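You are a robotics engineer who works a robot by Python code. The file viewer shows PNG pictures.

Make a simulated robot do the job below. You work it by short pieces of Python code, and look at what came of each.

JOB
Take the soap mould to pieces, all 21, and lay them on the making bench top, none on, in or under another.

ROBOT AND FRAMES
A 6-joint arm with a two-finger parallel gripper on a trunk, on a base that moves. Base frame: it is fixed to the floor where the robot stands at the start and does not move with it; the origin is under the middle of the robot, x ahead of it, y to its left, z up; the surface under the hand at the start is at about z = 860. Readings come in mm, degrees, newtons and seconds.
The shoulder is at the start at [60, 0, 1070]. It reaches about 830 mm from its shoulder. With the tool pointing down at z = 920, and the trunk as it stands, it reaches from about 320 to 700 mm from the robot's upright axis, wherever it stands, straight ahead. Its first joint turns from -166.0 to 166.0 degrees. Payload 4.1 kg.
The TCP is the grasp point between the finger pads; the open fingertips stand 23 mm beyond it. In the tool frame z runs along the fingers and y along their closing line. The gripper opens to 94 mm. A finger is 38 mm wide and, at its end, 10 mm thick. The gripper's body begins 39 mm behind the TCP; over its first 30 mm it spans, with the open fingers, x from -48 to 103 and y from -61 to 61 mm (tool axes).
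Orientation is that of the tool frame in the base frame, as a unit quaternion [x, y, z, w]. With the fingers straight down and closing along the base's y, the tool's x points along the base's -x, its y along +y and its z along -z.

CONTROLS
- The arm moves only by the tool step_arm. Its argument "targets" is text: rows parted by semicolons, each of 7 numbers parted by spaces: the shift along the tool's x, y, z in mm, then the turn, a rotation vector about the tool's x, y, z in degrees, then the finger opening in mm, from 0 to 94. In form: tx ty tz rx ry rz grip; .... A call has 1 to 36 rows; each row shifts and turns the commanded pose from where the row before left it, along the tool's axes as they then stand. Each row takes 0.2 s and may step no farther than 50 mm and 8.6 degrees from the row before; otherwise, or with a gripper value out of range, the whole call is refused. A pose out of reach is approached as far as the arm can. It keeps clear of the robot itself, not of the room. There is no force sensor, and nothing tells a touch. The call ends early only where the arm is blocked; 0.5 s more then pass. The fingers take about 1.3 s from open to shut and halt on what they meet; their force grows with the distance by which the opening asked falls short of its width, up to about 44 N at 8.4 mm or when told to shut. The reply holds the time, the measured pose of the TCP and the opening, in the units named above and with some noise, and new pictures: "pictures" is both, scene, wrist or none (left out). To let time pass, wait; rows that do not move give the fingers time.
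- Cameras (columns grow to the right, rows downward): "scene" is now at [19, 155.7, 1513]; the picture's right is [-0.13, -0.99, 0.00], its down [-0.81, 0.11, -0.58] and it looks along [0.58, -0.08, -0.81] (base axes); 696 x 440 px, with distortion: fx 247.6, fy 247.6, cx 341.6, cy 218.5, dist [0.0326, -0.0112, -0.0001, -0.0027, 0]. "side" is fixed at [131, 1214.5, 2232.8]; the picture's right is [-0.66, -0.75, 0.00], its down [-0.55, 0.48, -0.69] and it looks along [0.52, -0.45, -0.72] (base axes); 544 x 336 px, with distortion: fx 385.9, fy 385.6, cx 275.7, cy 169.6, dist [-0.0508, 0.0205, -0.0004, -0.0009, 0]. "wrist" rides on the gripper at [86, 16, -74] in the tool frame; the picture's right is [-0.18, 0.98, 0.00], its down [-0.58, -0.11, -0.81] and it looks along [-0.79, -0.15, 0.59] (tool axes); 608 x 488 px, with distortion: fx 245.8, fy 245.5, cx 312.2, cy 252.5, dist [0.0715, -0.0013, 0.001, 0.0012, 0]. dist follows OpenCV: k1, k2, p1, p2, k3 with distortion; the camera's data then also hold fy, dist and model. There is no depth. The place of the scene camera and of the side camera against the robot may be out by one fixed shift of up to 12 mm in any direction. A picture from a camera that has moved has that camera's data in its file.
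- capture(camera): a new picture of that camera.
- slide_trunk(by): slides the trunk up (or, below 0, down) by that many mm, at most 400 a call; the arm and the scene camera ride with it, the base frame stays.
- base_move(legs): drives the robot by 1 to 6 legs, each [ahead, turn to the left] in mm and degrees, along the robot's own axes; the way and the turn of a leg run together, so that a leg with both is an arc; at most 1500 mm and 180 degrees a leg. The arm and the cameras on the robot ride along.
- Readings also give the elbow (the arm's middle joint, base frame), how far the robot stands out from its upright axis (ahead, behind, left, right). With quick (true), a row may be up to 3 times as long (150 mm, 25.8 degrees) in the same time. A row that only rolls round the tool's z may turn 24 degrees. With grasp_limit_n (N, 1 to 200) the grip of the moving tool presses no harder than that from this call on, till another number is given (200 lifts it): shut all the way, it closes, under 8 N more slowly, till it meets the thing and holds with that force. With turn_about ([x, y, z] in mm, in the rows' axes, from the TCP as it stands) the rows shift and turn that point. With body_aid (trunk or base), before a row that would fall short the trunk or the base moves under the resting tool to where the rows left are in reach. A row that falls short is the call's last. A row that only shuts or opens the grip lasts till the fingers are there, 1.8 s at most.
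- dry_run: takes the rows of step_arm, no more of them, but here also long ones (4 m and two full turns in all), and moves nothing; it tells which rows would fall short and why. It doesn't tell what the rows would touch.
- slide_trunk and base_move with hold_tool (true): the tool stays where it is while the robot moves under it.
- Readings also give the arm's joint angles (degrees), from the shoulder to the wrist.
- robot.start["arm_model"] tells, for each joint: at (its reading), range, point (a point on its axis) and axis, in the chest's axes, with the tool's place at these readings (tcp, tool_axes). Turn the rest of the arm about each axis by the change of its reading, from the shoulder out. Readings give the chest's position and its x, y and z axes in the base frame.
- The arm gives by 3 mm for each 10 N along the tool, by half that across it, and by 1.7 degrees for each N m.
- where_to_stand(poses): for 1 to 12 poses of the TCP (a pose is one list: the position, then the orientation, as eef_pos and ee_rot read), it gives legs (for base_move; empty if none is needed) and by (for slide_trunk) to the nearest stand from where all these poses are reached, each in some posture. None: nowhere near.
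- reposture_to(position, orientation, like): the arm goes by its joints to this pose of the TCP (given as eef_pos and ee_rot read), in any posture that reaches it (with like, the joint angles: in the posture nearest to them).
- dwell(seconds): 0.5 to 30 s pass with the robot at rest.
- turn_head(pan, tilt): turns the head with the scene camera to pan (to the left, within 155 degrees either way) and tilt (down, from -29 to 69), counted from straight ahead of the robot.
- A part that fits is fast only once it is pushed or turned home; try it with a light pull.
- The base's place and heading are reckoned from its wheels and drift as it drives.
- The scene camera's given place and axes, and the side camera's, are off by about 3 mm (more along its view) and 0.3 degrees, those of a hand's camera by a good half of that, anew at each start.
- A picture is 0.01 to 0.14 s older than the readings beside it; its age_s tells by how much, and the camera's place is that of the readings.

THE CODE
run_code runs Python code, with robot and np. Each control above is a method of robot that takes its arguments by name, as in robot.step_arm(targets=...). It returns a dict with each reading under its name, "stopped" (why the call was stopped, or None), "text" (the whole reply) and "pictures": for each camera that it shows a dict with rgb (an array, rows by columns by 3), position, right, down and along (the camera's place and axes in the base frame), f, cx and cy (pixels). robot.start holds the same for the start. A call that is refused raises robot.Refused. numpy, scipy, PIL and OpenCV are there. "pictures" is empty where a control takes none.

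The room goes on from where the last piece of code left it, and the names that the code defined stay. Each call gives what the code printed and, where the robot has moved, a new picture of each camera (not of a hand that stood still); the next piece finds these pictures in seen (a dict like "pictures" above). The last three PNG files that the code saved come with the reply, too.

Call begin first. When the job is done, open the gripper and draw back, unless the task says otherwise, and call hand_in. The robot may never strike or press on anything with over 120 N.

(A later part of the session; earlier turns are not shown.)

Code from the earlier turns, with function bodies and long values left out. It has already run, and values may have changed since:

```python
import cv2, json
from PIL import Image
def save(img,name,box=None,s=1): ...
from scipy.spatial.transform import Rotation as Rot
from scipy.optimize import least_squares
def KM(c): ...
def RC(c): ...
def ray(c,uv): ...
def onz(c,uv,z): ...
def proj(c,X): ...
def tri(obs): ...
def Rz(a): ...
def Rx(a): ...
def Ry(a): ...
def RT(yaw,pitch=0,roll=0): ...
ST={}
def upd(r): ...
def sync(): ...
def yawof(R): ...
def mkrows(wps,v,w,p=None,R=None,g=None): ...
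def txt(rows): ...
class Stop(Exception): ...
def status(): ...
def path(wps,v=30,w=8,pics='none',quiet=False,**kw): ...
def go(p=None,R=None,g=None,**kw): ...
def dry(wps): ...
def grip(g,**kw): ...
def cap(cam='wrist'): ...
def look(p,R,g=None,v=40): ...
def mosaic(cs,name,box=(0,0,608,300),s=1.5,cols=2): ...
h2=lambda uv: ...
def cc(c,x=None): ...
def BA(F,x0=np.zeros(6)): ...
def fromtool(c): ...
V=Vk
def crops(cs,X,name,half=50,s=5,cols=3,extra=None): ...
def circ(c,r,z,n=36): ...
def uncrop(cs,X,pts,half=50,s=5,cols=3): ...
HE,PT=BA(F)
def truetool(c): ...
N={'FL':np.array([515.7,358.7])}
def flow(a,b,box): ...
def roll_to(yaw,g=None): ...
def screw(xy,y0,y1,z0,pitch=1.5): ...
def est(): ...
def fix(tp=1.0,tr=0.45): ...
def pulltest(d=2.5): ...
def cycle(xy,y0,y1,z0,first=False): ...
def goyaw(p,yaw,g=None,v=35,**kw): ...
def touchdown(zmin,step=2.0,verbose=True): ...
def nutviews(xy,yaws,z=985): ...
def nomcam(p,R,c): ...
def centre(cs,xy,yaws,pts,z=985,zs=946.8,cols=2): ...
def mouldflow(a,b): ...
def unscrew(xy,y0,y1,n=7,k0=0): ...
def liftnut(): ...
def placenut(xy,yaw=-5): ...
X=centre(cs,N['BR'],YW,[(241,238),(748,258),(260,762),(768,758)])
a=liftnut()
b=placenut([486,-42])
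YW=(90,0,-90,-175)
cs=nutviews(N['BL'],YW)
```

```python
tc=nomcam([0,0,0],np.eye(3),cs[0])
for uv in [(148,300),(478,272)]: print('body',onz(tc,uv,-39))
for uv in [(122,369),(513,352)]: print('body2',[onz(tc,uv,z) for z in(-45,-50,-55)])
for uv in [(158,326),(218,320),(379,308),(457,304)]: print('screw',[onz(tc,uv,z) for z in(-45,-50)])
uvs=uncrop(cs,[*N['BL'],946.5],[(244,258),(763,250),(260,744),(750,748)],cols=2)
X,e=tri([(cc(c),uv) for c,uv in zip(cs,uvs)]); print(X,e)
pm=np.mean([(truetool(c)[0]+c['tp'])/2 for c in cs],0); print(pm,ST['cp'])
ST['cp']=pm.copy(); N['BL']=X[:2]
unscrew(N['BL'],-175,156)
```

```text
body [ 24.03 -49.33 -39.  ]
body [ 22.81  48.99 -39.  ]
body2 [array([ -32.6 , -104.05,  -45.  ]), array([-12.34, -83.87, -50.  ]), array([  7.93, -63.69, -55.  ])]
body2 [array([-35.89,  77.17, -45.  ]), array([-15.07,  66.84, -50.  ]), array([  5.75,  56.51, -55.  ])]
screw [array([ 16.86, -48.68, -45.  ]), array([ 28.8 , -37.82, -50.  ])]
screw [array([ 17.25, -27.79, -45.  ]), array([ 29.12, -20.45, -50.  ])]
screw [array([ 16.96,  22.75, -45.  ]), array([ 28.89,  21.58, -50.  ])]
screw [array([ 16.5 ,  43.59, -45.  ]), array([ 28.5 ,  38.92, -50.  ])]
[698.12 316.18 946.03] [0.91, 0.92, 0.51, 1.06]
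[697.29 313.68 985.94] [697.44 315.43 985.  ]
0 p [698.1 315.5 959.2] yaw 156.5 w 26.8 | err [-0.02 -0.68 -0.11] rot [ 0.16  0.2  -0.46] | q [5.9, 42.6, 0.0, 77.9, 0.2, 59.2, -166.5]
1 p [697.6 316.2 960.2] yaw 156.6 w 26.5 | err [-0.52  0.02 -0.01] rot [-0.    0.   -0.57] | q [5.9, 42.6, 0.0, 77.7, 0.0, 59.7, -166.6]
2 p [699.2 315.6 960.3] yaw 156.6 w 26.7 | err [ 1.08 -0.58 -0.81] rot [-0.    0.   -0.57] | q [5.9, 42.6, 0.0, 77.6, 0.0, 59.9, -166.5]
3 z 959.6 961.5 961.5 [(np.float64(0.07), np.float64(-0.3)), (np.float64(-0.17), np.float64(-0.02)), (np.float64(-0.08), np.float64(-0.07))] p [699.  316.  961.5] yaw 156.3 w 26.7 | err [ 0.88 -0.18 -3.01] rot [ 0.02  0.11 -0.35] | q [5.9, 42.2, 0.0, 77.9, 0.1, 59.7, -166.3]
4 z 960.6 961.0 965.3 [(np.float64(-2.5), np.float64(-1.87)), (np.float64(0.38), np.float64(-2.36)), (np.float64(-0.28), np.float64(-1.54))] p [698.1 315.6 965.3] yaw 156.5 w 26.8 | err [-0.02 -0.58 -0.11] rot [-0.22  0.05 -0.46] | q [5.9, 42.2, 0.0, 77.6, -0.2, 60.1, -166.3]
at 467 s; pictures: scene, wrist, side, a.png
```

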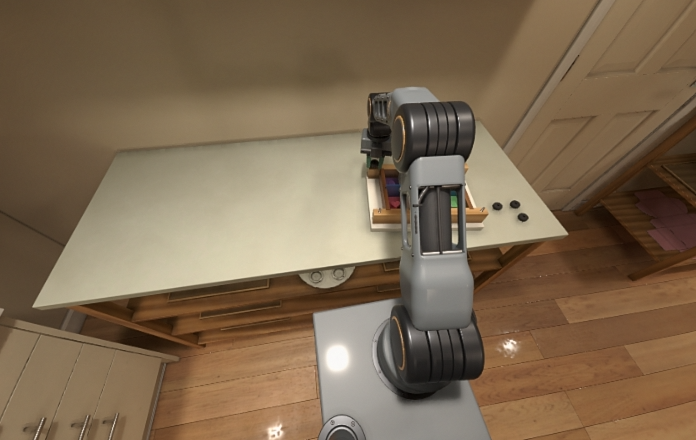

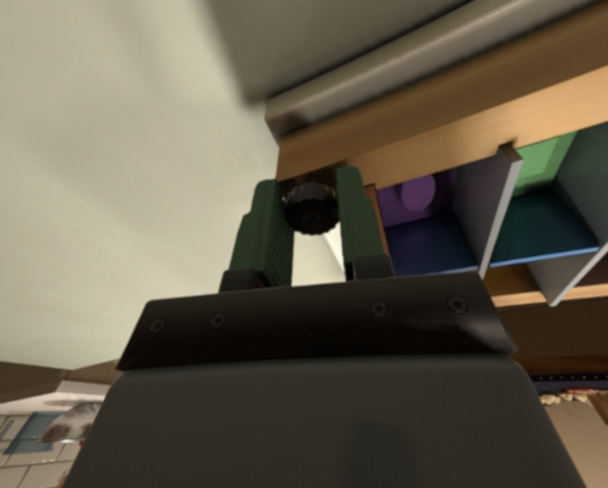

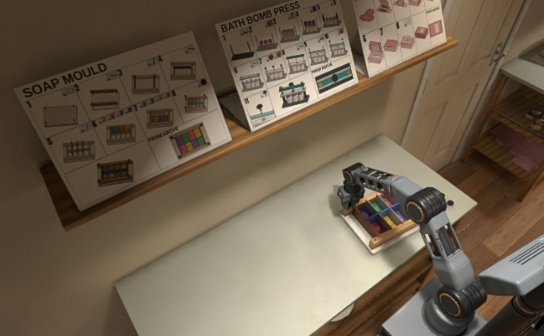

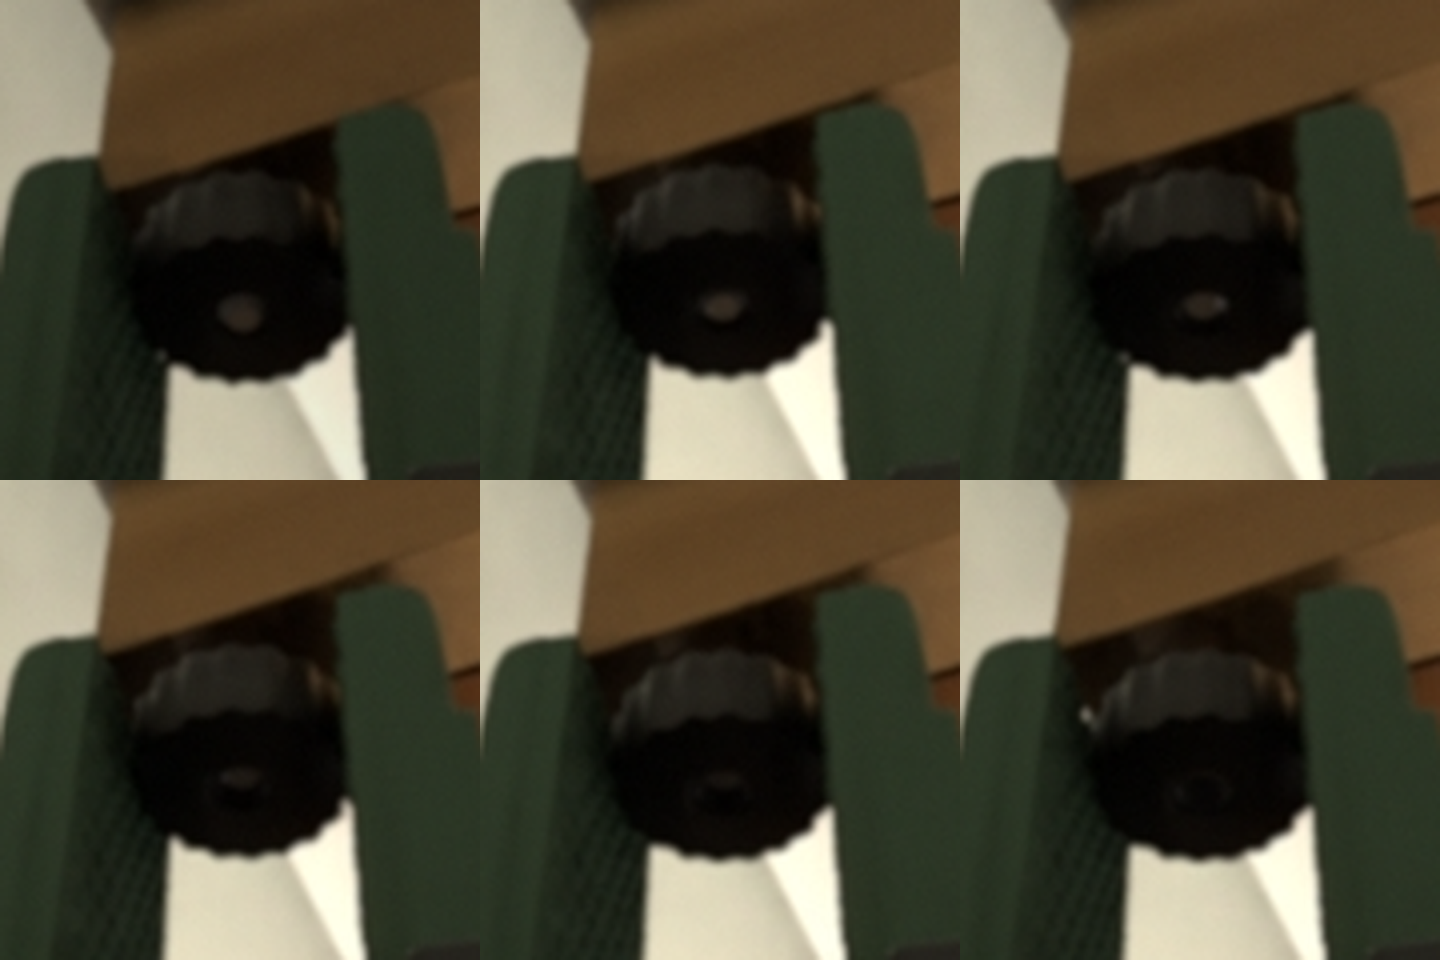

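```python
def fix(kp=0.6,kr=0.35):
    p,R,c=est(); e=p-ST['cp']
    ST['cp']=ST['cp']+np.where(np.abs(e)>2.0,e*0.9,kp*e)
    er=Rot.from_matrix(ST['cR'].T@R).as_rotvec()
    ST['cR']=ST['cR']@Rot.from_rotvec(np.where(np.abs(np.degrees(er))>0.6,er*0.85,kr*er)).as_matrix()
    return c
def settle(p,R,n=3,dz=12,v=6):
    # approach p from above in n steps, re-basing the command on the readings
    p=np.array(p,float)
    for k in range(n,0,-1):
        go(p+[0,0,dz*k/n],R,v=v if k<n else 20,quiet=True); fix()
    go(p,R,v=v,quiet=True)
a=liftnut()
goyaw([698,316,1020],90,quiet=True); fix()
goyaw([433,-36,1020],-5,quiet=True); fix()
settle([433,-36,890],RT(-5),dz=24); print(status())
for z in (887,884.5): go([433,-36,z],v=1.2); 
fix(); grip(40); go(ST['cp']+[0,0,30],v=8,quiet=True); b=cap(); fix(); goyaw([433,-36,1020],-5,quiet=True); fix()
mosaic([a,b],'b.png',box=(162,60,462,270),s=2.5,cols=2)
n1=len(V)
ST['yaw']=76.65
look([575,130,1060],RT(76.65,20),94); fix()
look([575,200,1020],RT(76.65,15)); fix()
look([590,270,1020],RT(76.65,15)); fix()
mosaic(V[n1:],'a.png',s=2,cols=1,box=(0,0,608,290))
```

```text
(array([ 0.45, -3.12]), 0.997) [698.7 316.1 967.2]
(array([ 1.03, -3.7 ]), 0.996) [699.1 315.1 971.7]
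(array([ 0.95, -5.52]), 0.992) [697.3 317.6 977.2]
p [431.5 -36.3 890.6] yaw -5.0 w 26.8 | err [-1.5 -0.3  0.6] rot [ 0.22 -0.12  0.04] | q [54.5, 45.2, 0.0, 86.5, 0.0, 48.0, -53.5]
p [432.9 -35.4 887.1] yaw -5.0 w 26.8 | err [-0.1  0.6  0.1] rot [ 0.22 -0.12  0.04] | q [54.4, 45.5, 0.0, 86.7, 0.0, 47.6, -53.4]
p [432.9 -35.5 887. ] yaw -5.0 w 26.8 | err [-0.1  0.5  2.5] rot [ 0.22 -0.24  0.04] | q [54.4, 45.5, 0.0, 86.6, 0.0, 47.6, -53.5]
p [432.4 -34.4 884.4] yaw -4.9 w 40.6 | err [-0.57  1.06 -1.29] rot [-0.19  0.18 -0.07] | q [54.4, 46.0, 0.0, 86.2, 0.1, 48.0, -53.5]
14 p [ 575.7  131.  1058.9] yaw 76.6 w 93.8 | err [ 0.7  1.  -1.1] rot [-0.04  0.09  0.09] | q [23.2, 24.8, 0.0, 90.8, -22.2, 61.3, -93.6]
15 p [ 574.3  198.  1018.8] yaw 76.6 w 93.8 | err [-0.7 -2.  -1.2] rot [-0.12  0.15  0.07] | q [17.3, 23.1, 0.0, 100.0, -17.9, 56.3, -88.0]
16 p [ 590.8  270.2 1021.5] yaw 76.4 w 93.8 | err [0.8 0.2 1.5] rot [-0.14  0.15  0.23] | q [8.1, 22.0, 0.0, 101.2, -17.6, 58.5, -79.3]
at 491 s; pictures: scene, wrist, side, b.png, a.png
```

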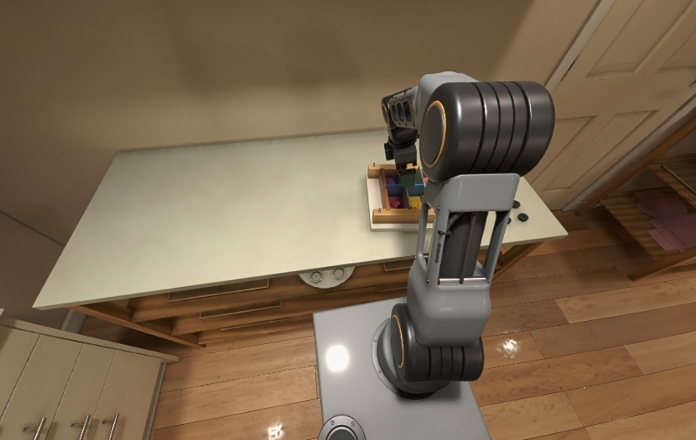

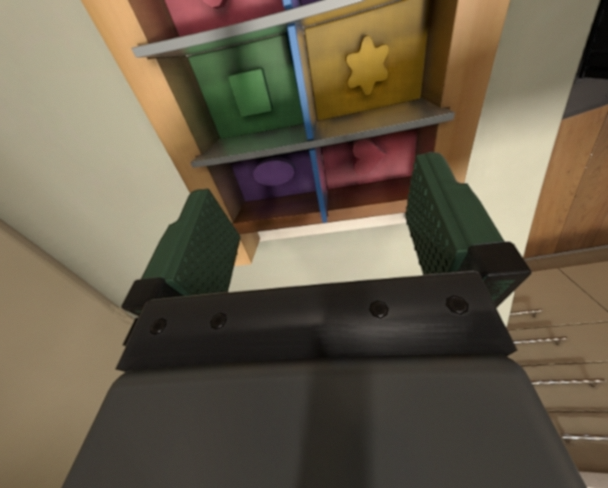

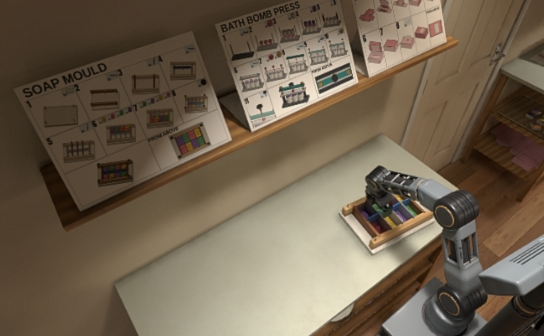

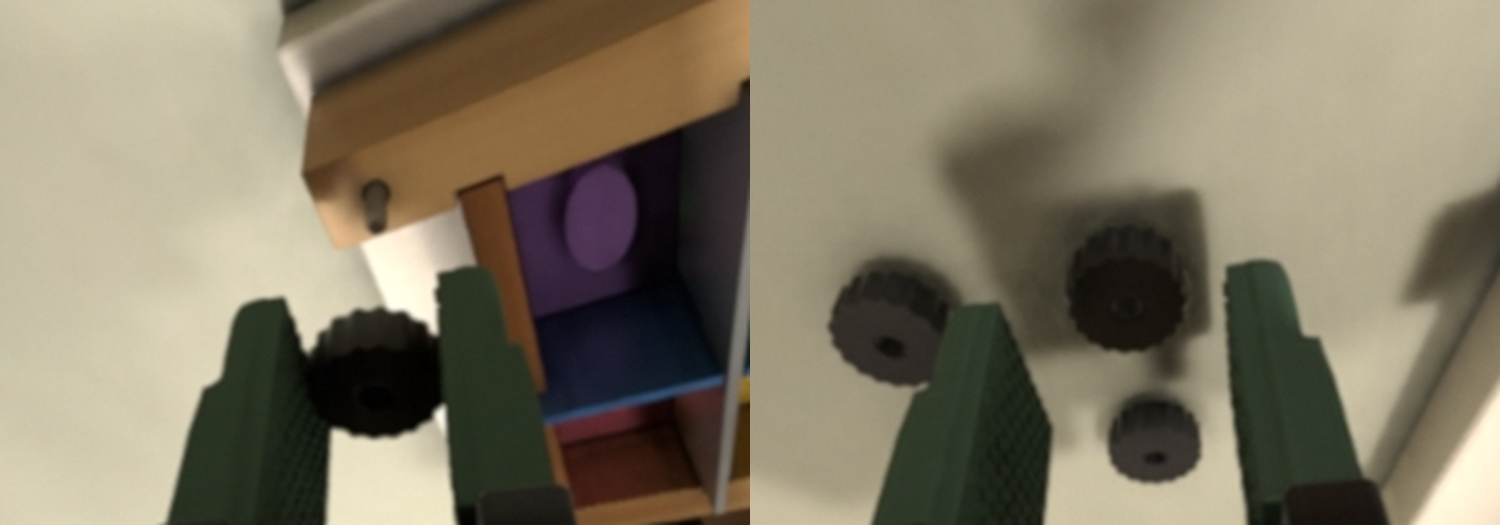

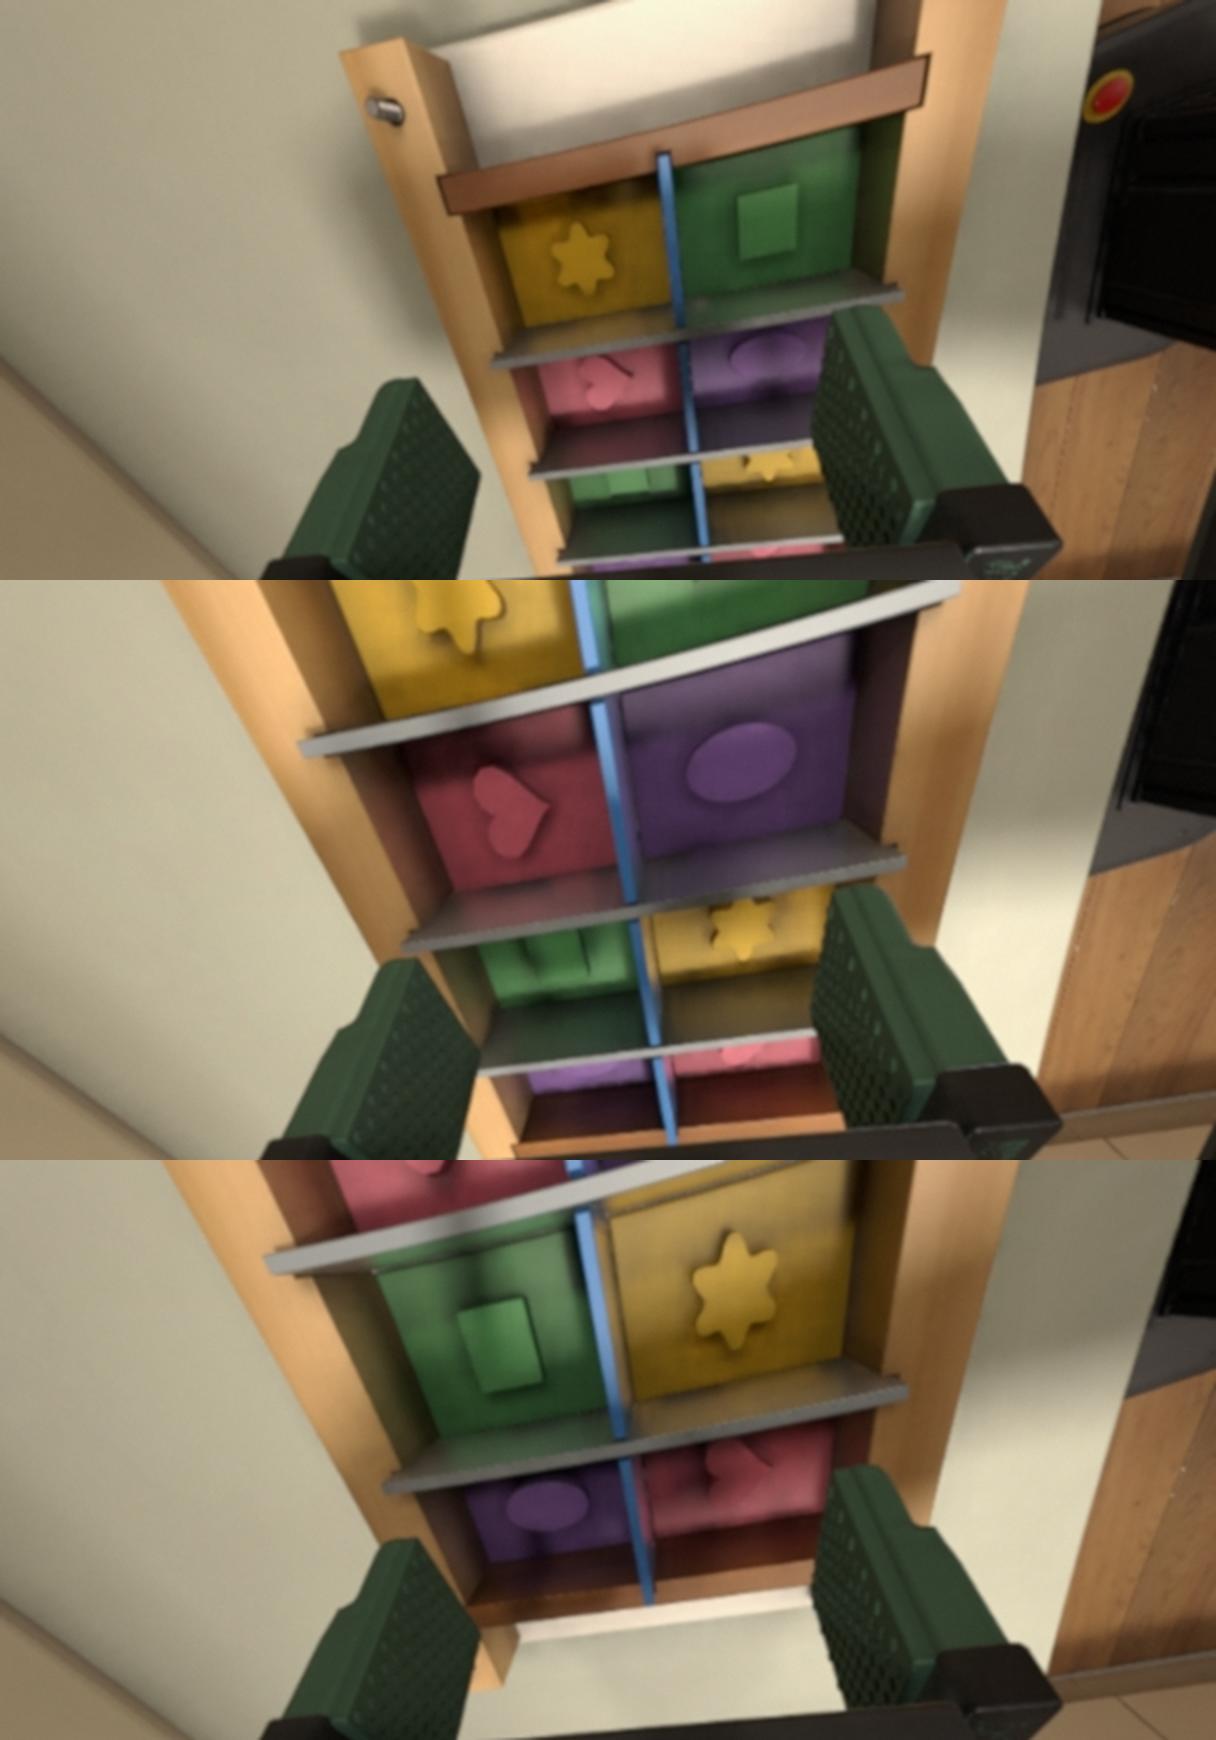

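```python
AM=robot.start['arm_model']; JI=[0,1,3,4,5,6]
def fk(q):
    R=np.eye(3); t=np.zeros(3); pts=[]
    for j in JI:
        P=np.array(AM['point'][j]); a=np.array(AM['axis'][j]); a=a/np.linalg.norm(a)
        pts.append(R@P+t); D=Rot.from_rotvec(a*np.radians(q[j]-AM['at'][j])).as_matrix()
        t=t+R@(P-D@P); R=R@D
    C=np.array(ST['r']['chest axes']).T; o=np.array(ST['r']['chest position'])
    return o+C@(R@np.array(AM['tcp'])+t), C@R@np.array(AM['tool_axes']).T, [o+C@p for p in pts]
def ik(p,R,q0):
    def res(x):
        q=np.zeros(7); q[JI]=x; P,M,_=fk(q); return np.r_[P-p,200*Rot.from_matrix(M.T@R).as_rotvec()]
    s=least_squares(res,np.array(q0)[JI]); q=np.zeros(7); q[JI]=s.x; return q,np.linalg.norm(s.fun)
def simpath(wps,p=None,R=None,q=None):
    rows=mkrows(wps,40,8,p,R); q=np.array(ST['q'] if q is None else q); Q=[];E=0
    for r_ in rows:
        q,e=ik(r_[1],r_[2],q); Q.append(q);E=max(E,e)
    Q=np.array(Q); print(' min',Q.min(0),'max',Q.max(0),'end',Q[-1],'err %.1f'%E,'maxstep %.1f'%np.abs(np.diff(Q,axis=0)).max()); return Q[-1]
print(fk(ST['q'])[0],ST['p'])
MC=np.mean(list(N.values()),0); MY=-13.12
def M(a,b,z): return np.r_[MC+(Rz(MY)@[a,b,0])[:2],z]
def invM(X): return np.r_[(Rz(-MY)@np.r_[np.array(X[:2])-MC,0])[:2],X[2]]
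for k,v in {**PT,**{'n'+k:np.r_[v,0] for k,v in N.items()}}.items(): print(k,invM(v),end='; ')
print(); print('tool z when rolled -57:',RT(-5,0,-57)[:,2],'+57',RT(-5,0,57)[:,2])
for xy in [(760,760),(752,675),(745,590),(620,985),(590,900),(583,820)]:
    q,_=ik(M(-24,58.6,1040),RT(MY),[0,20,0,100,0,60,0])
    simpath([([*xy,1000],RT(-5,0,-57)),([*xy,897],None)],M(-24,58.6,1040),RT(MY),q)
goyaw(M(-24,58.6,1020),MY,24,quiet=True); fix()
settle(M(-24,58.6,972),RT(MY),dz=24); robot.dwell(seconds=0.5); c=cap(); print(status())
def overlay(c,segs,name=None,box=(108,0,508,300),s=3.5,gam=0.8,nom=False):
    k=nomcam(ST['cp'],ST['cR'],c) if nom else cc(c)
    im=Image.fromarray(c['rgb']).crop(box); im=np.array(im.resize((int(im.width*s),int(im.height*s)),Image.BICUBIC))
    im=(255*(im/255.)**gam).astype(np.uint8)
    for A,B in segs:
        X=np.linspace(A,B,max(2,int(np.linalg.norm(np.array(A)-B)/3)))
        X=X[(X-k['position'])@k['along']>20]
        if len(X)==0: continue
        for u in (proj(k,X)-box[:2]+0.5)*s:
            if np.all(np.abs(u)<5000): cv2.circle(im,(int(u[0]),int(u[1])),1,(255,0,0),-1)
    if name: Image.fromarray(im).save(name)
    return im
def rectM(a0,a1,b0,b1,z):
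    P=[M(a0,b0,z),M(a1,b0,z),M(a1,b1,z),M(a0,b1,z)]; return [(P[i],P[(i+1)%4]) for i in range(4)]
SEG=sum([rectM(-85.5,85.5,b-1.5,b+1.5,942.5) for b in(58.6,0,-58.6)],[])+rectM(-1.5,1.5,-120,120,942.5)+rectM(-87,87,116,128,931.5)+rectM(-87,87,-128,-116,931.5)
overlay(c,SEG,'a.png')
```

```text
[ 590.84  270.8  1020.3 ] [ 590.8  270.2 1021.5]
FL [-93.62 148.34 946.32]; FR [ -94.28 -144.98  948.82]; BR [  94.17 -147.62  946.32]; BL [ 93.24 147.06 947.21]; Lfo [-86.19 128.53 931.63]; Lfi [-86.35 116.21 931.94]; Lbo [ 87.13 127.99 931.52]; Lbi [ 86.66 116.   932.48]; Rfo [ -86.55 -127.17  930.21]; Rfi [ -86.77 -114.79  931.09]; Rbo [  86.33 -127.69  931.14]; Rbi [  86.46 -115.64  931.74]; heart [-55.08  89.07 897.83]; sq [-55.15 -99.24 896.6 ]; d1f [-85.81  59.14 940.76]; d1b [ 84.52  58.59 942.88]; d2f [-85.37   0.94 942.17]; d2b [ 85.17  -0.07 942.02]; d3f [-85.5  -57.49 942.82]; d3b [ 84.58 -58.93 943.21]; bFL [-117.53  168.65  884.88]; bFR [-119.38 -168.73  882.67]; nFL [-93.57 147.94   0.  ]; nFR [ -94.25 -148.07    0.  ]; nBR [  94.08 -147.81    0.  ]; nBL [ 93.74 147.94   0.  ]; 
tool z when rolled -57: [ 0.07  0.84 -0.54] +57 [-0.07 -0.84 -0.54]
 min [-23.02  17.51   0.    46.07   4.66  55.77 -15.09] max [ 13.42  73.07   0.   103.54  67.98  59.82  -6.11] end [-23.02  73.07   0.    46.07  67.98  55.77 -15.09] err 0.0 maxstep 10.8
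 min [-15.45  17.93   0.    61.09   5.42  59.   -26.14] max [ 13.76  65.59   0.   103.06  69.83  62.49  -8.08] end [-15.45  65.59   0.    61.09  69.83  59.   -26.14] err 0.0 maxstep 7.5
 min [ -7.23  18.54   0.    68.17   6.48  60.22 -32.6 ] max [ 14.22  62.11   0.   102.35  67.81  67.59  -9.19] end [ -7.23  62.11   0.    68.17  67.81  63.71 -32.6 ] err 0.0 maxstep 6.5
 min [-47.71  14.32   0.    47.73   3.47  35.18  -6.44] max [ 13.12  72.24   0.   109.94  74.14  58.8    6.68] end [-47.71  72.24   0.    47.73  74.14  35.18  -6.44] err 0.0 maxstep 11.6
 min [-43.37  13.59   0.    79.74   3.87  36.89 -34.68] max [ 13.39  56.5    0.   112.1   94.41  58.77  -2.95] end [-43.37  56.5    0.    79.74  94.41  37.01 -34.68] err 0.0 maxstep 6.1
 min [-36.59  13.67   0.    94.88   4.39  41.69 -46.36] max [ 13.62  49.34   0.   113.14  98.2   58.81  -6.49] end [-36.59  49.34   0.    94.88  98.2   42.22 -46.36] err 0.0 maxstep 6.8
p [563.9 255.8 972.3] yaw -13.2 w 23.9 | err [ 0.73 -0.1   0.3 ] rot [ 0.21 -0.14  0.09] | q [16.8, 22.8, 0.0, 108.3, -0.3, 48.7, -7.5]
at 497 s; pictures: scene, wrist, side, a.png
```

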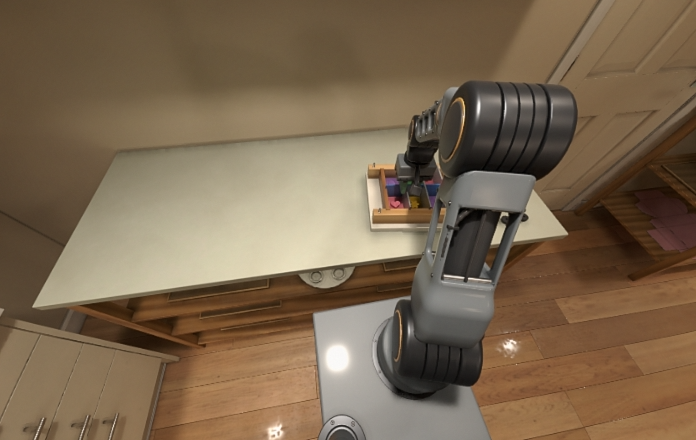

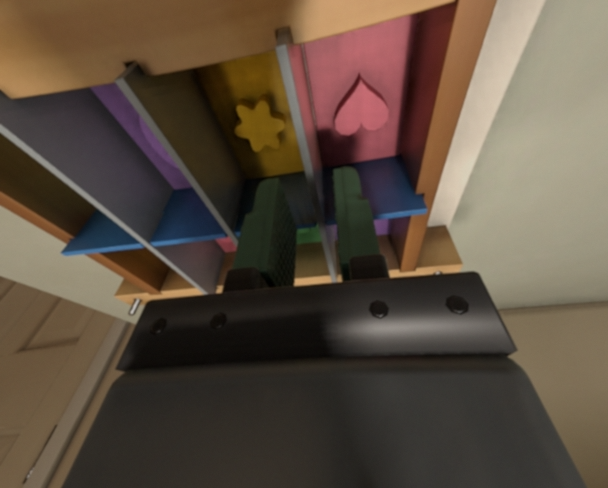

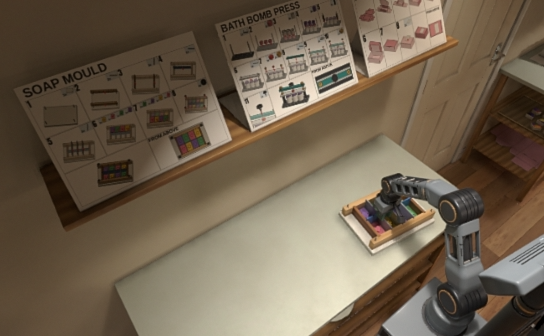

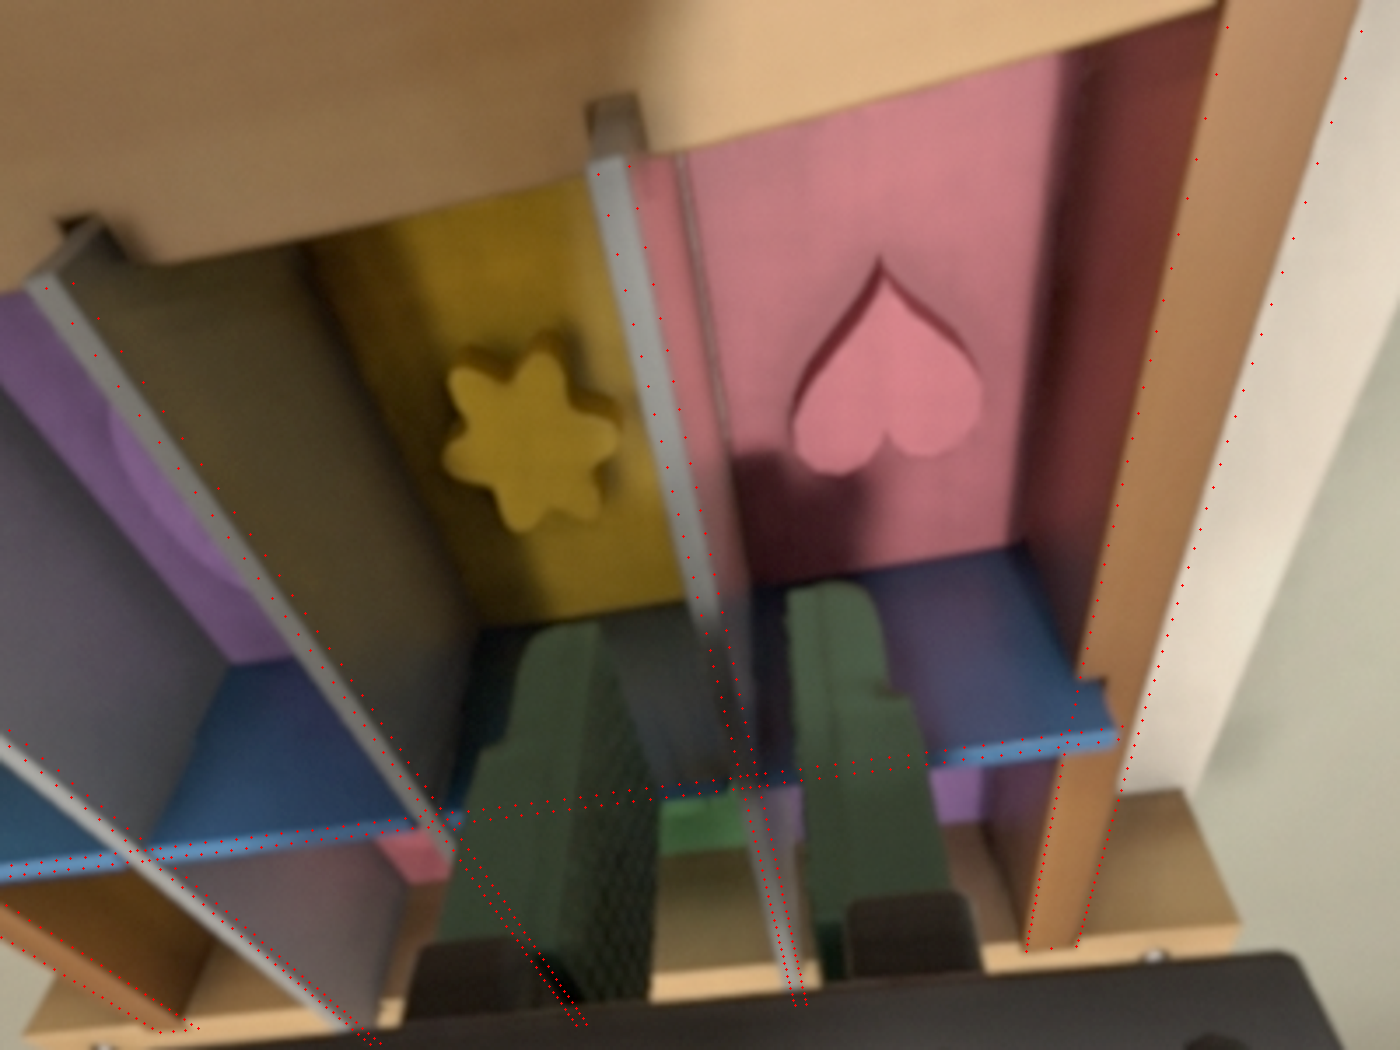

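```python
def descend(p,R,v=3):
    p=np.array(p,float); go(p+[0,0,6],R,v=v,quiet=True); c=fix(); go(p,R,v=2,quiet=True); return cap()
def pull(steps,v=1.5,tol=3.0):
    cs=[]
    for dz in steps:
        z0=ST['p'][2]; go(ST['cp']+[0,0,dz],v=v,quiet=True); cs.append(cap()); print('dz',dz,'moved %.1f'%(ST['p'][2]-z0),status())
        if dz-(ST['p'][2]-z0)>tol: print('LAG'); break
    return cs
c0=descend(M(-24,58.3,950.5),RT(MY)); print(status())
grip(0,grasp_limit_n=40); c1=cap()
cs=pull([3,4])
mosaic([c0,c1]+cs,'a.png',box=(108,0,508,300),s=2,cols=2)
```

```text
p [562.7 255.3 950. ] yaw -13.2 w 23.9 | err [-0.4  -0.31 -0.5 ] rot [ 0.21 -0.14  0.09] | q [16.9, 25.2, 0.0, 109.1, -0.3, 45.6, -7.5]
p [562.7 255.5 949.9] yaw -13.2 w 2.8 | err [-0.4  -0.11 -0.6 ] rot [ 0.21 -0.14  0.09] | q [16.9, 25.2, 0.0, 109.1, -0.3, 45.6, -7.6]
dz 3 moved 3.4 p [564.  254.9 953.3] yaw -13.2 w 2.8 | err [ 0.9  -0.71 -0.2 ] rot [-0.01 -0.11  0.09] | q [17.1, 24.9, 0.0, 109.0, 0.0, 46.1, -8.0]
dz 4 moved 3.8 p [563.7 254.3 957.1] yaw -13.2 w 2.8 | err [ 0.6  -1.31 -0.4 ] rot [ 0.11 -0.01  0.09] | q [16.9, 24.5, 0.0, 108.8, -0.1, 46.6, -7.8]
at 502 s; pictures: scene, wrist, side, a.png
```

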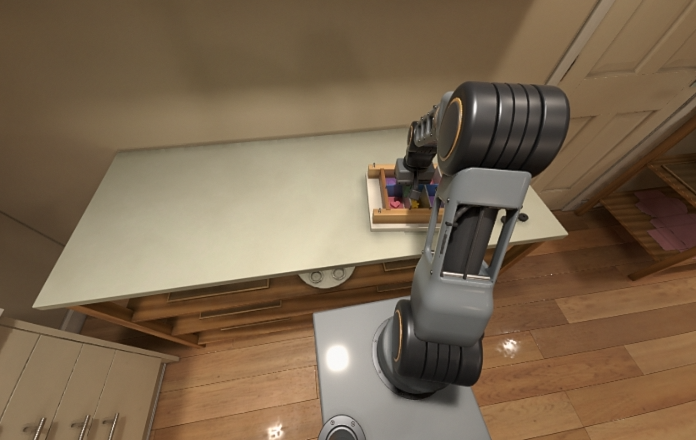

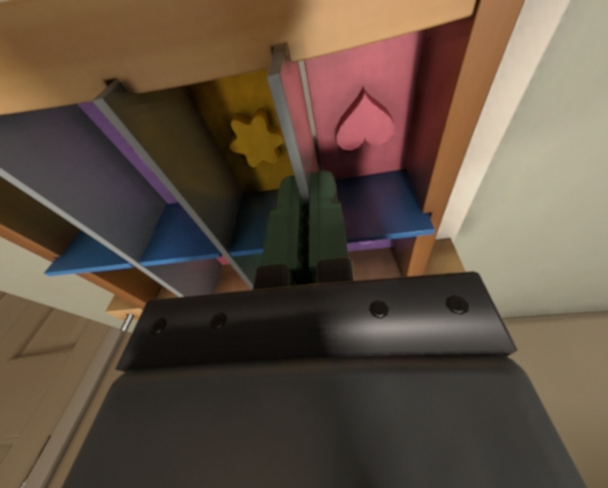

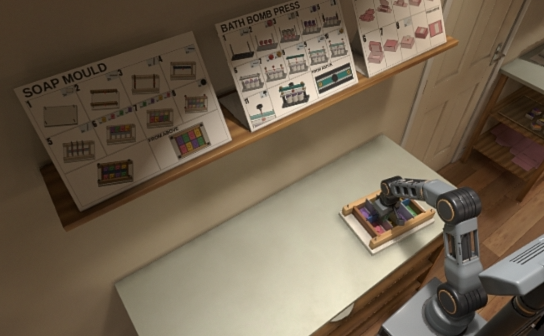

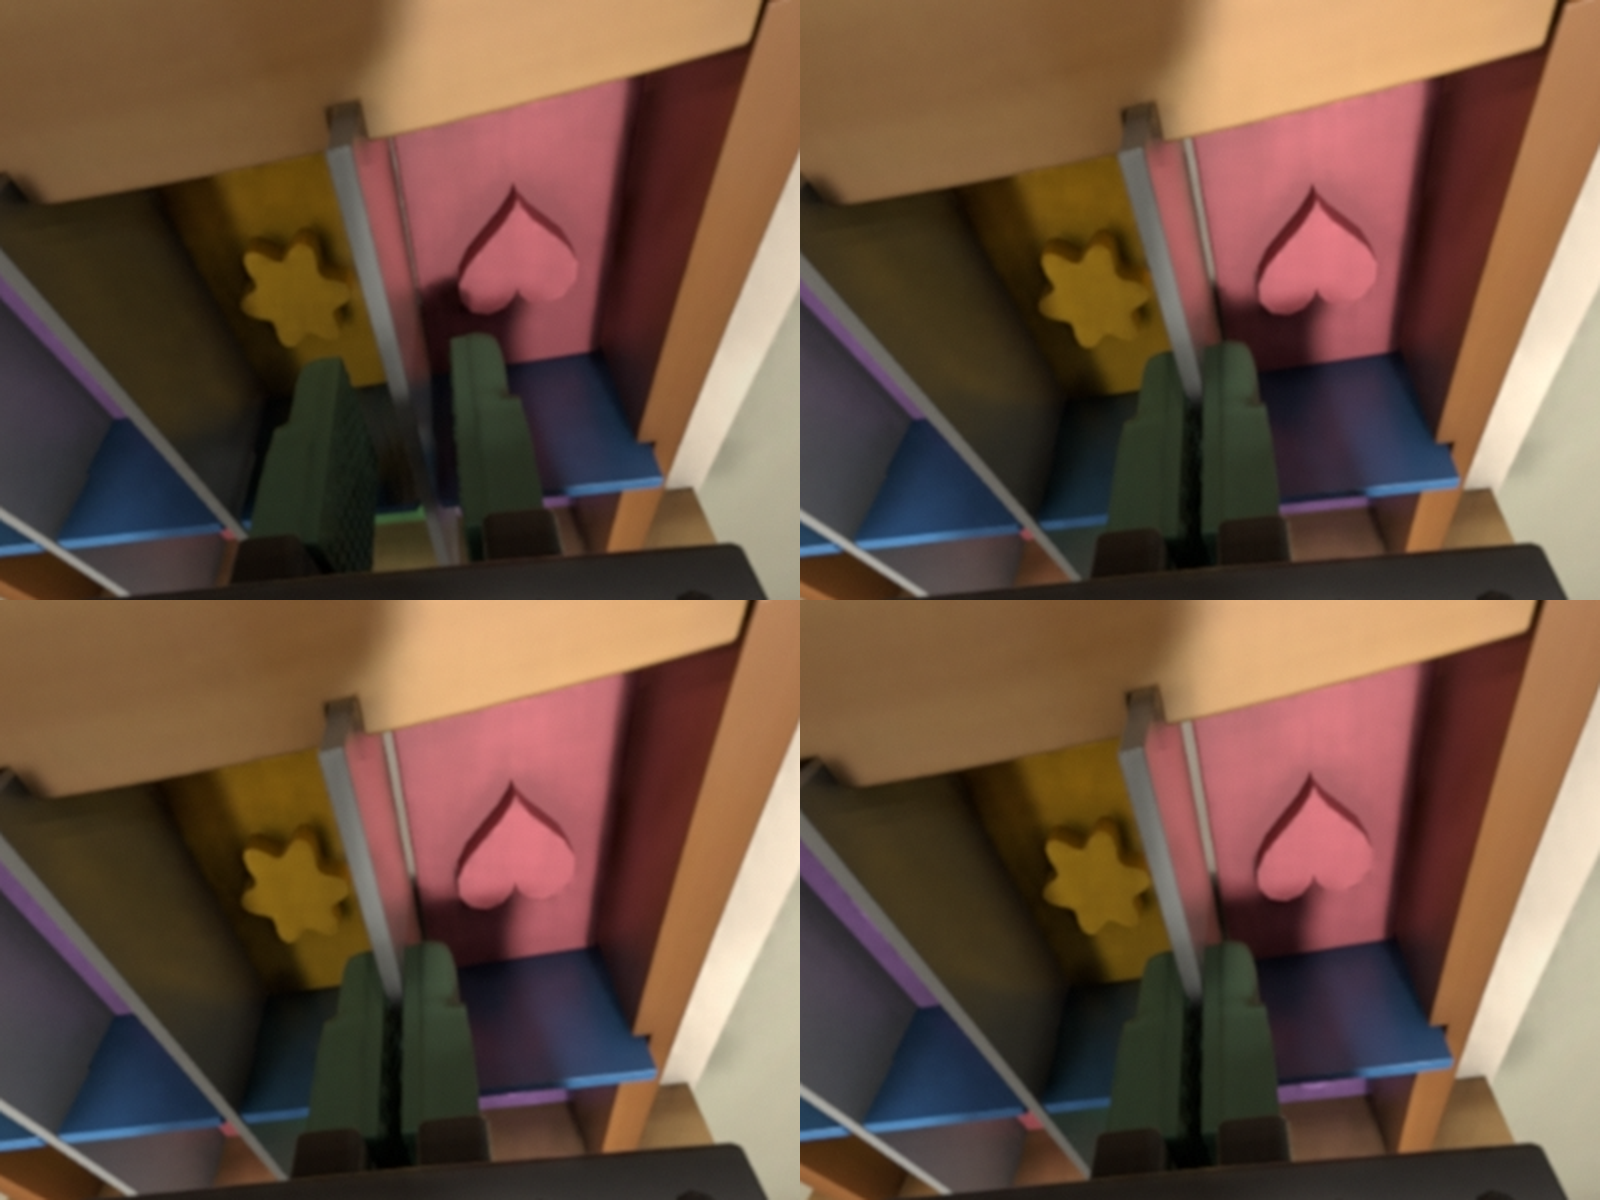

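```python
cs=pull([8,10,15,15,15,25],v=3)
mosaic(cs,'a.png',box=(108,0,508,300),s=1.3,cols=3)
s=cap('scene'); save(s,'b.png',(340,110,500,240),7)
```

```text
dz 8 moved 8.8 p [562.7 255.4 965.9] yaw -13.2 w 2.8 | err [-0.4  -0.21  0.4 ] rot [-0.    0.    0.09] | q [17.1, 23.6, 0.0, 108.5, 0.1, 47.8, -8.0]
dz 10 moved 10.1 p [562.9 255.2 976. ] yaw -13.2 w 2.8 | err [-0.2  -0.41  0.5 ] rot [ 0.11 -0.01  0.09] | q [17.0, 22.6, 0.0, 108.1, -0.1, 49.2, -7.8]
dz 15 moved 14.1 p [563.5 254.7 990.1] yaw -13.2 w 2.8 | err [ 0.4  -0.91 -0.4 ] rot [-0.13 -0.1   0.09] | q [17.1, 21.0, 0.0, 107.4, 0.2, 51.5, -8.1]
dz 15 moved 15.7 p [ 563.1  254.2 1005.8] yaw -13.2 w 2.8 | err [-0.   -1.41  0.3 ] rot [ 0.11 -0.01  0.09] | q [17.0, 19.7, 0.0, 106.4, -0.1, 53.8, -7.8]
dz 15 moved 14.9 p [ 563.1  255.  1020.7] yaw -13.2 w 2.8 | err [-0.   -0.61  0.2 ] rot [ 0.11 -0.01  0.09] | q [17.0, 18.3, 0.0, 105.5, -0.1, 56.1, -7.8]
dz 25 moved 24.4 p [ 562.4  255.1 1045.1] yaw -13.2 w 2.8 | err [-0.7  -0.51 -0.4 ] rot [ 0.11 -0.01  0.09] | q [16.9, 16.3, 0.0, 103.7, -0.1, 60.0, -7.8]
at 510 s; pictures: scene, wrist, side, a.png, b.png
```

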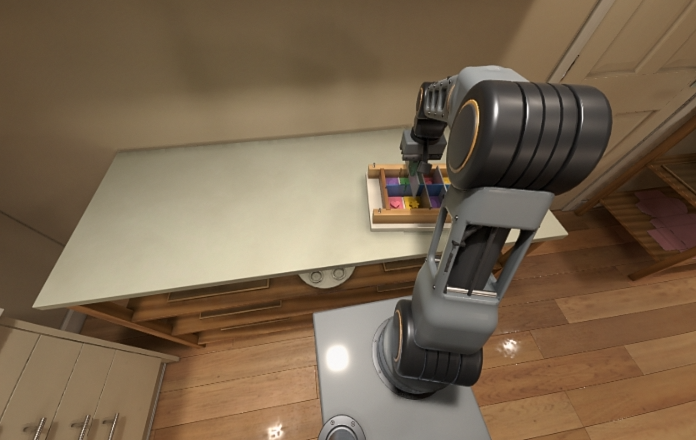

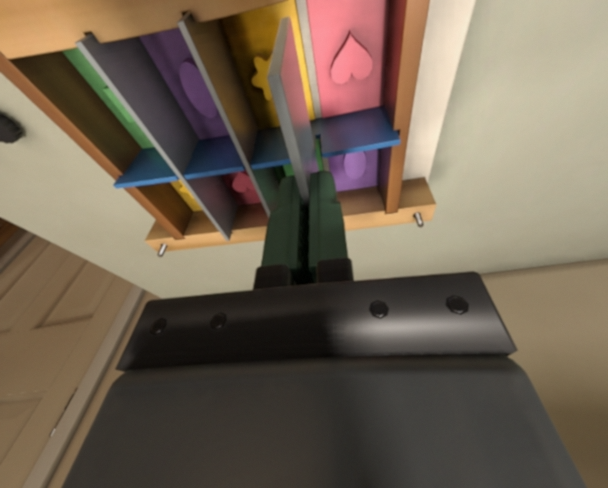

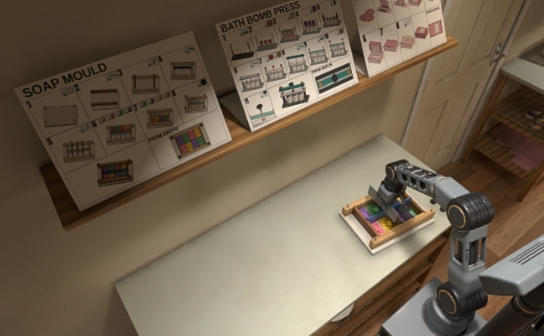

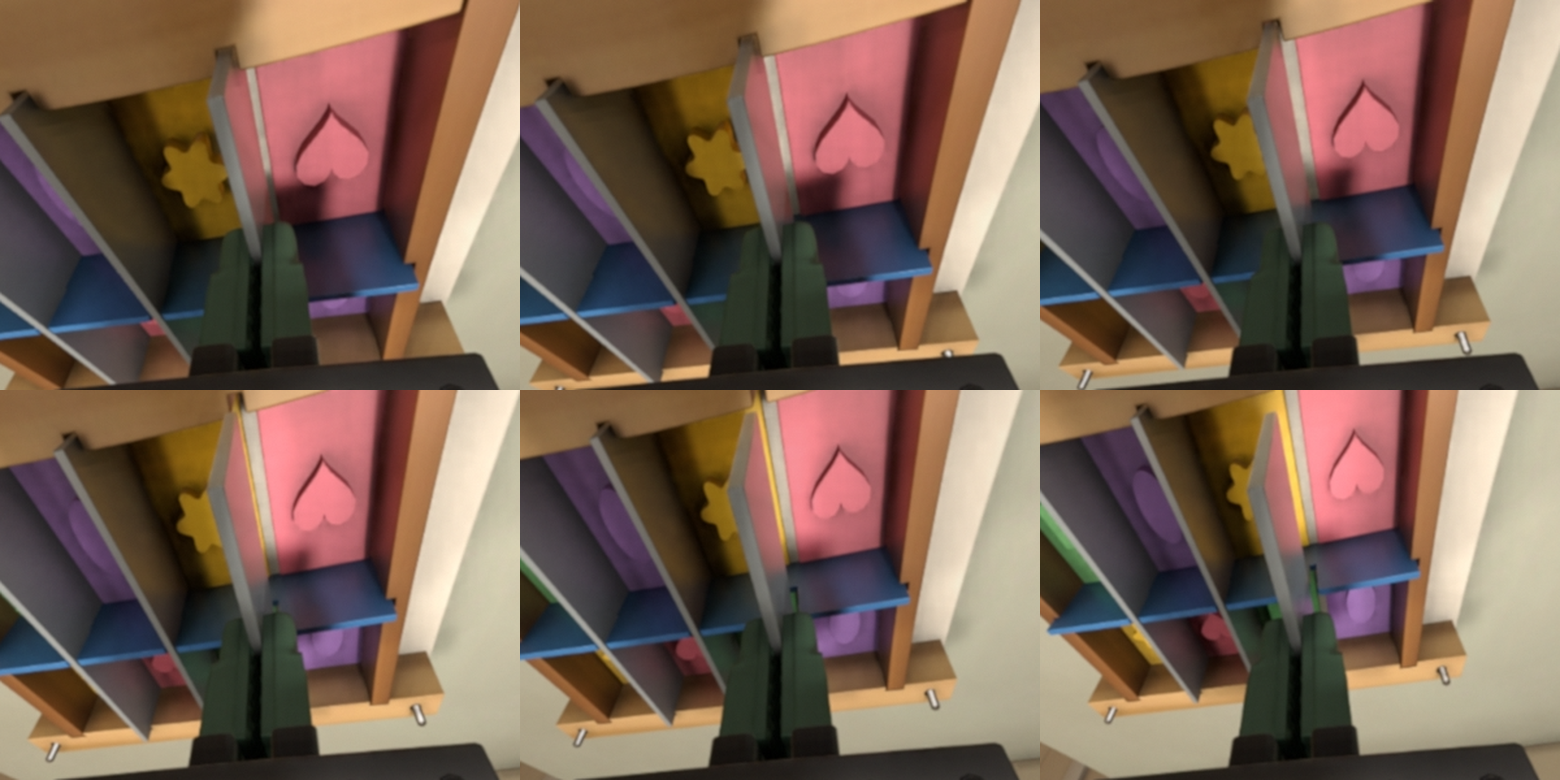

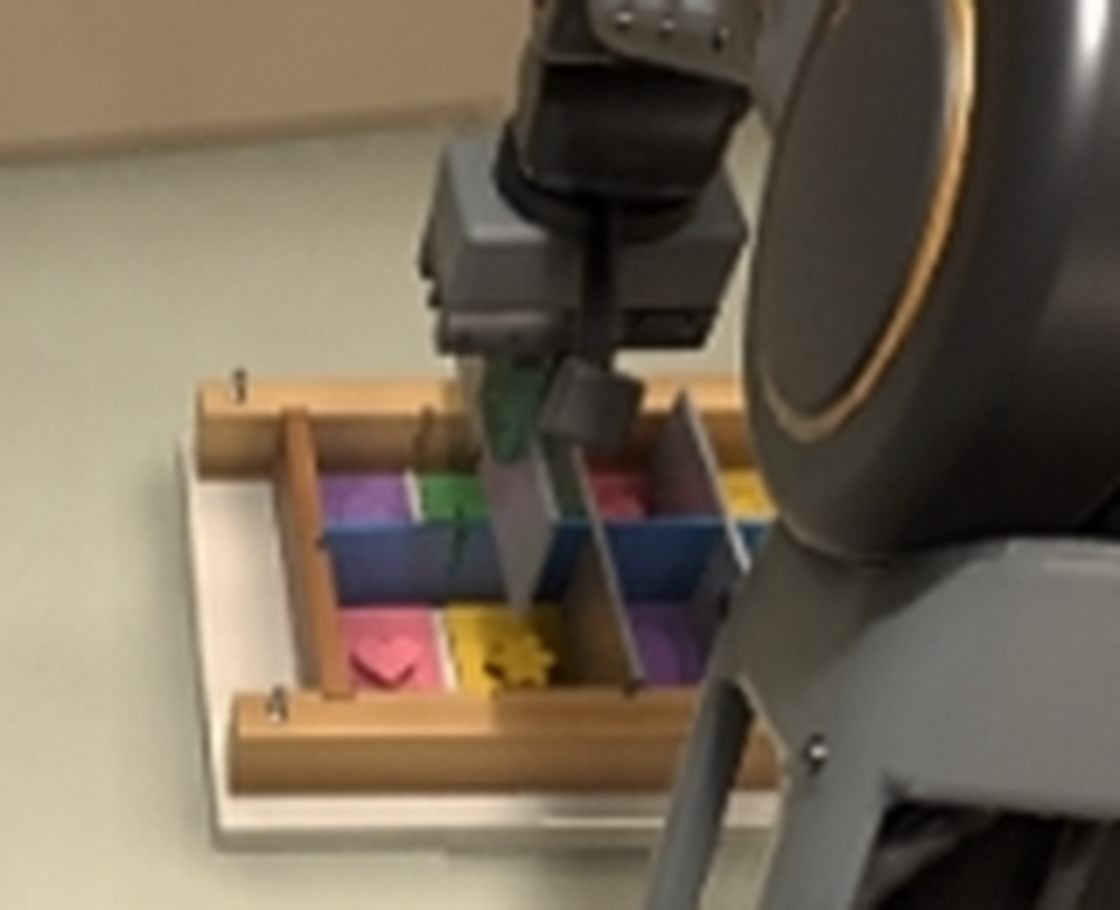

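```python
c=cap(); save(c,'a.png',(240,0,360,200),6)
def toolpt(uv,axis,val):
    d=ray(tc,uv); o=tc['position']; return o+d*(val-o[axis])/d[axis]
print(toolpt((275,73),0,61.5),toolpt((287,18),0,61.5),toolpt((275,73),1,0),toolpt((287,18),1,0))
RL=RT(-5,0,-57)
go([640,520,1040],RT(-5,0,-20),v=25,w=5); fix()
go([755,750,960],RL,v=25,w=5); fix()
r=robot.turn_head(pan=15,tilt=42); s=cap('scene'); uv=proj(s,ST['p'])[0]; print(uv)
save(s,'b.png',(int(uv[0])-80,int(uv[1])-60,int(uv[0])+80,int(uv[1])+60),7)
```

```text
[61.5   0.25 10.39] [61.5   0.96 62.75] [61.07  0.   11.76] [59.8   0.   71.65]
p [ 639.8  520.6 1039.1] yaw -5.1 w 2.8 | err [-0.2  0.6 -0.9] rot [-0.17 -0.06  0.11] | q [-10.0, 25.1, 0.0, 93.8, 23.1, 59.1, -0.7]
p [752.7 749.7 959.4] yaw -5.0 w 2.8 | err [-2.3 -0.3 -0.6] rot [ 0.07 -0.1  -0.1 ] | q [-22.3, 63.4, 0.0, 53.7, 66.5, 57.0, -13.2]
[333.49 220.14]
at 517 s; pictures: scene, wrist, side, a.png, b.png
```

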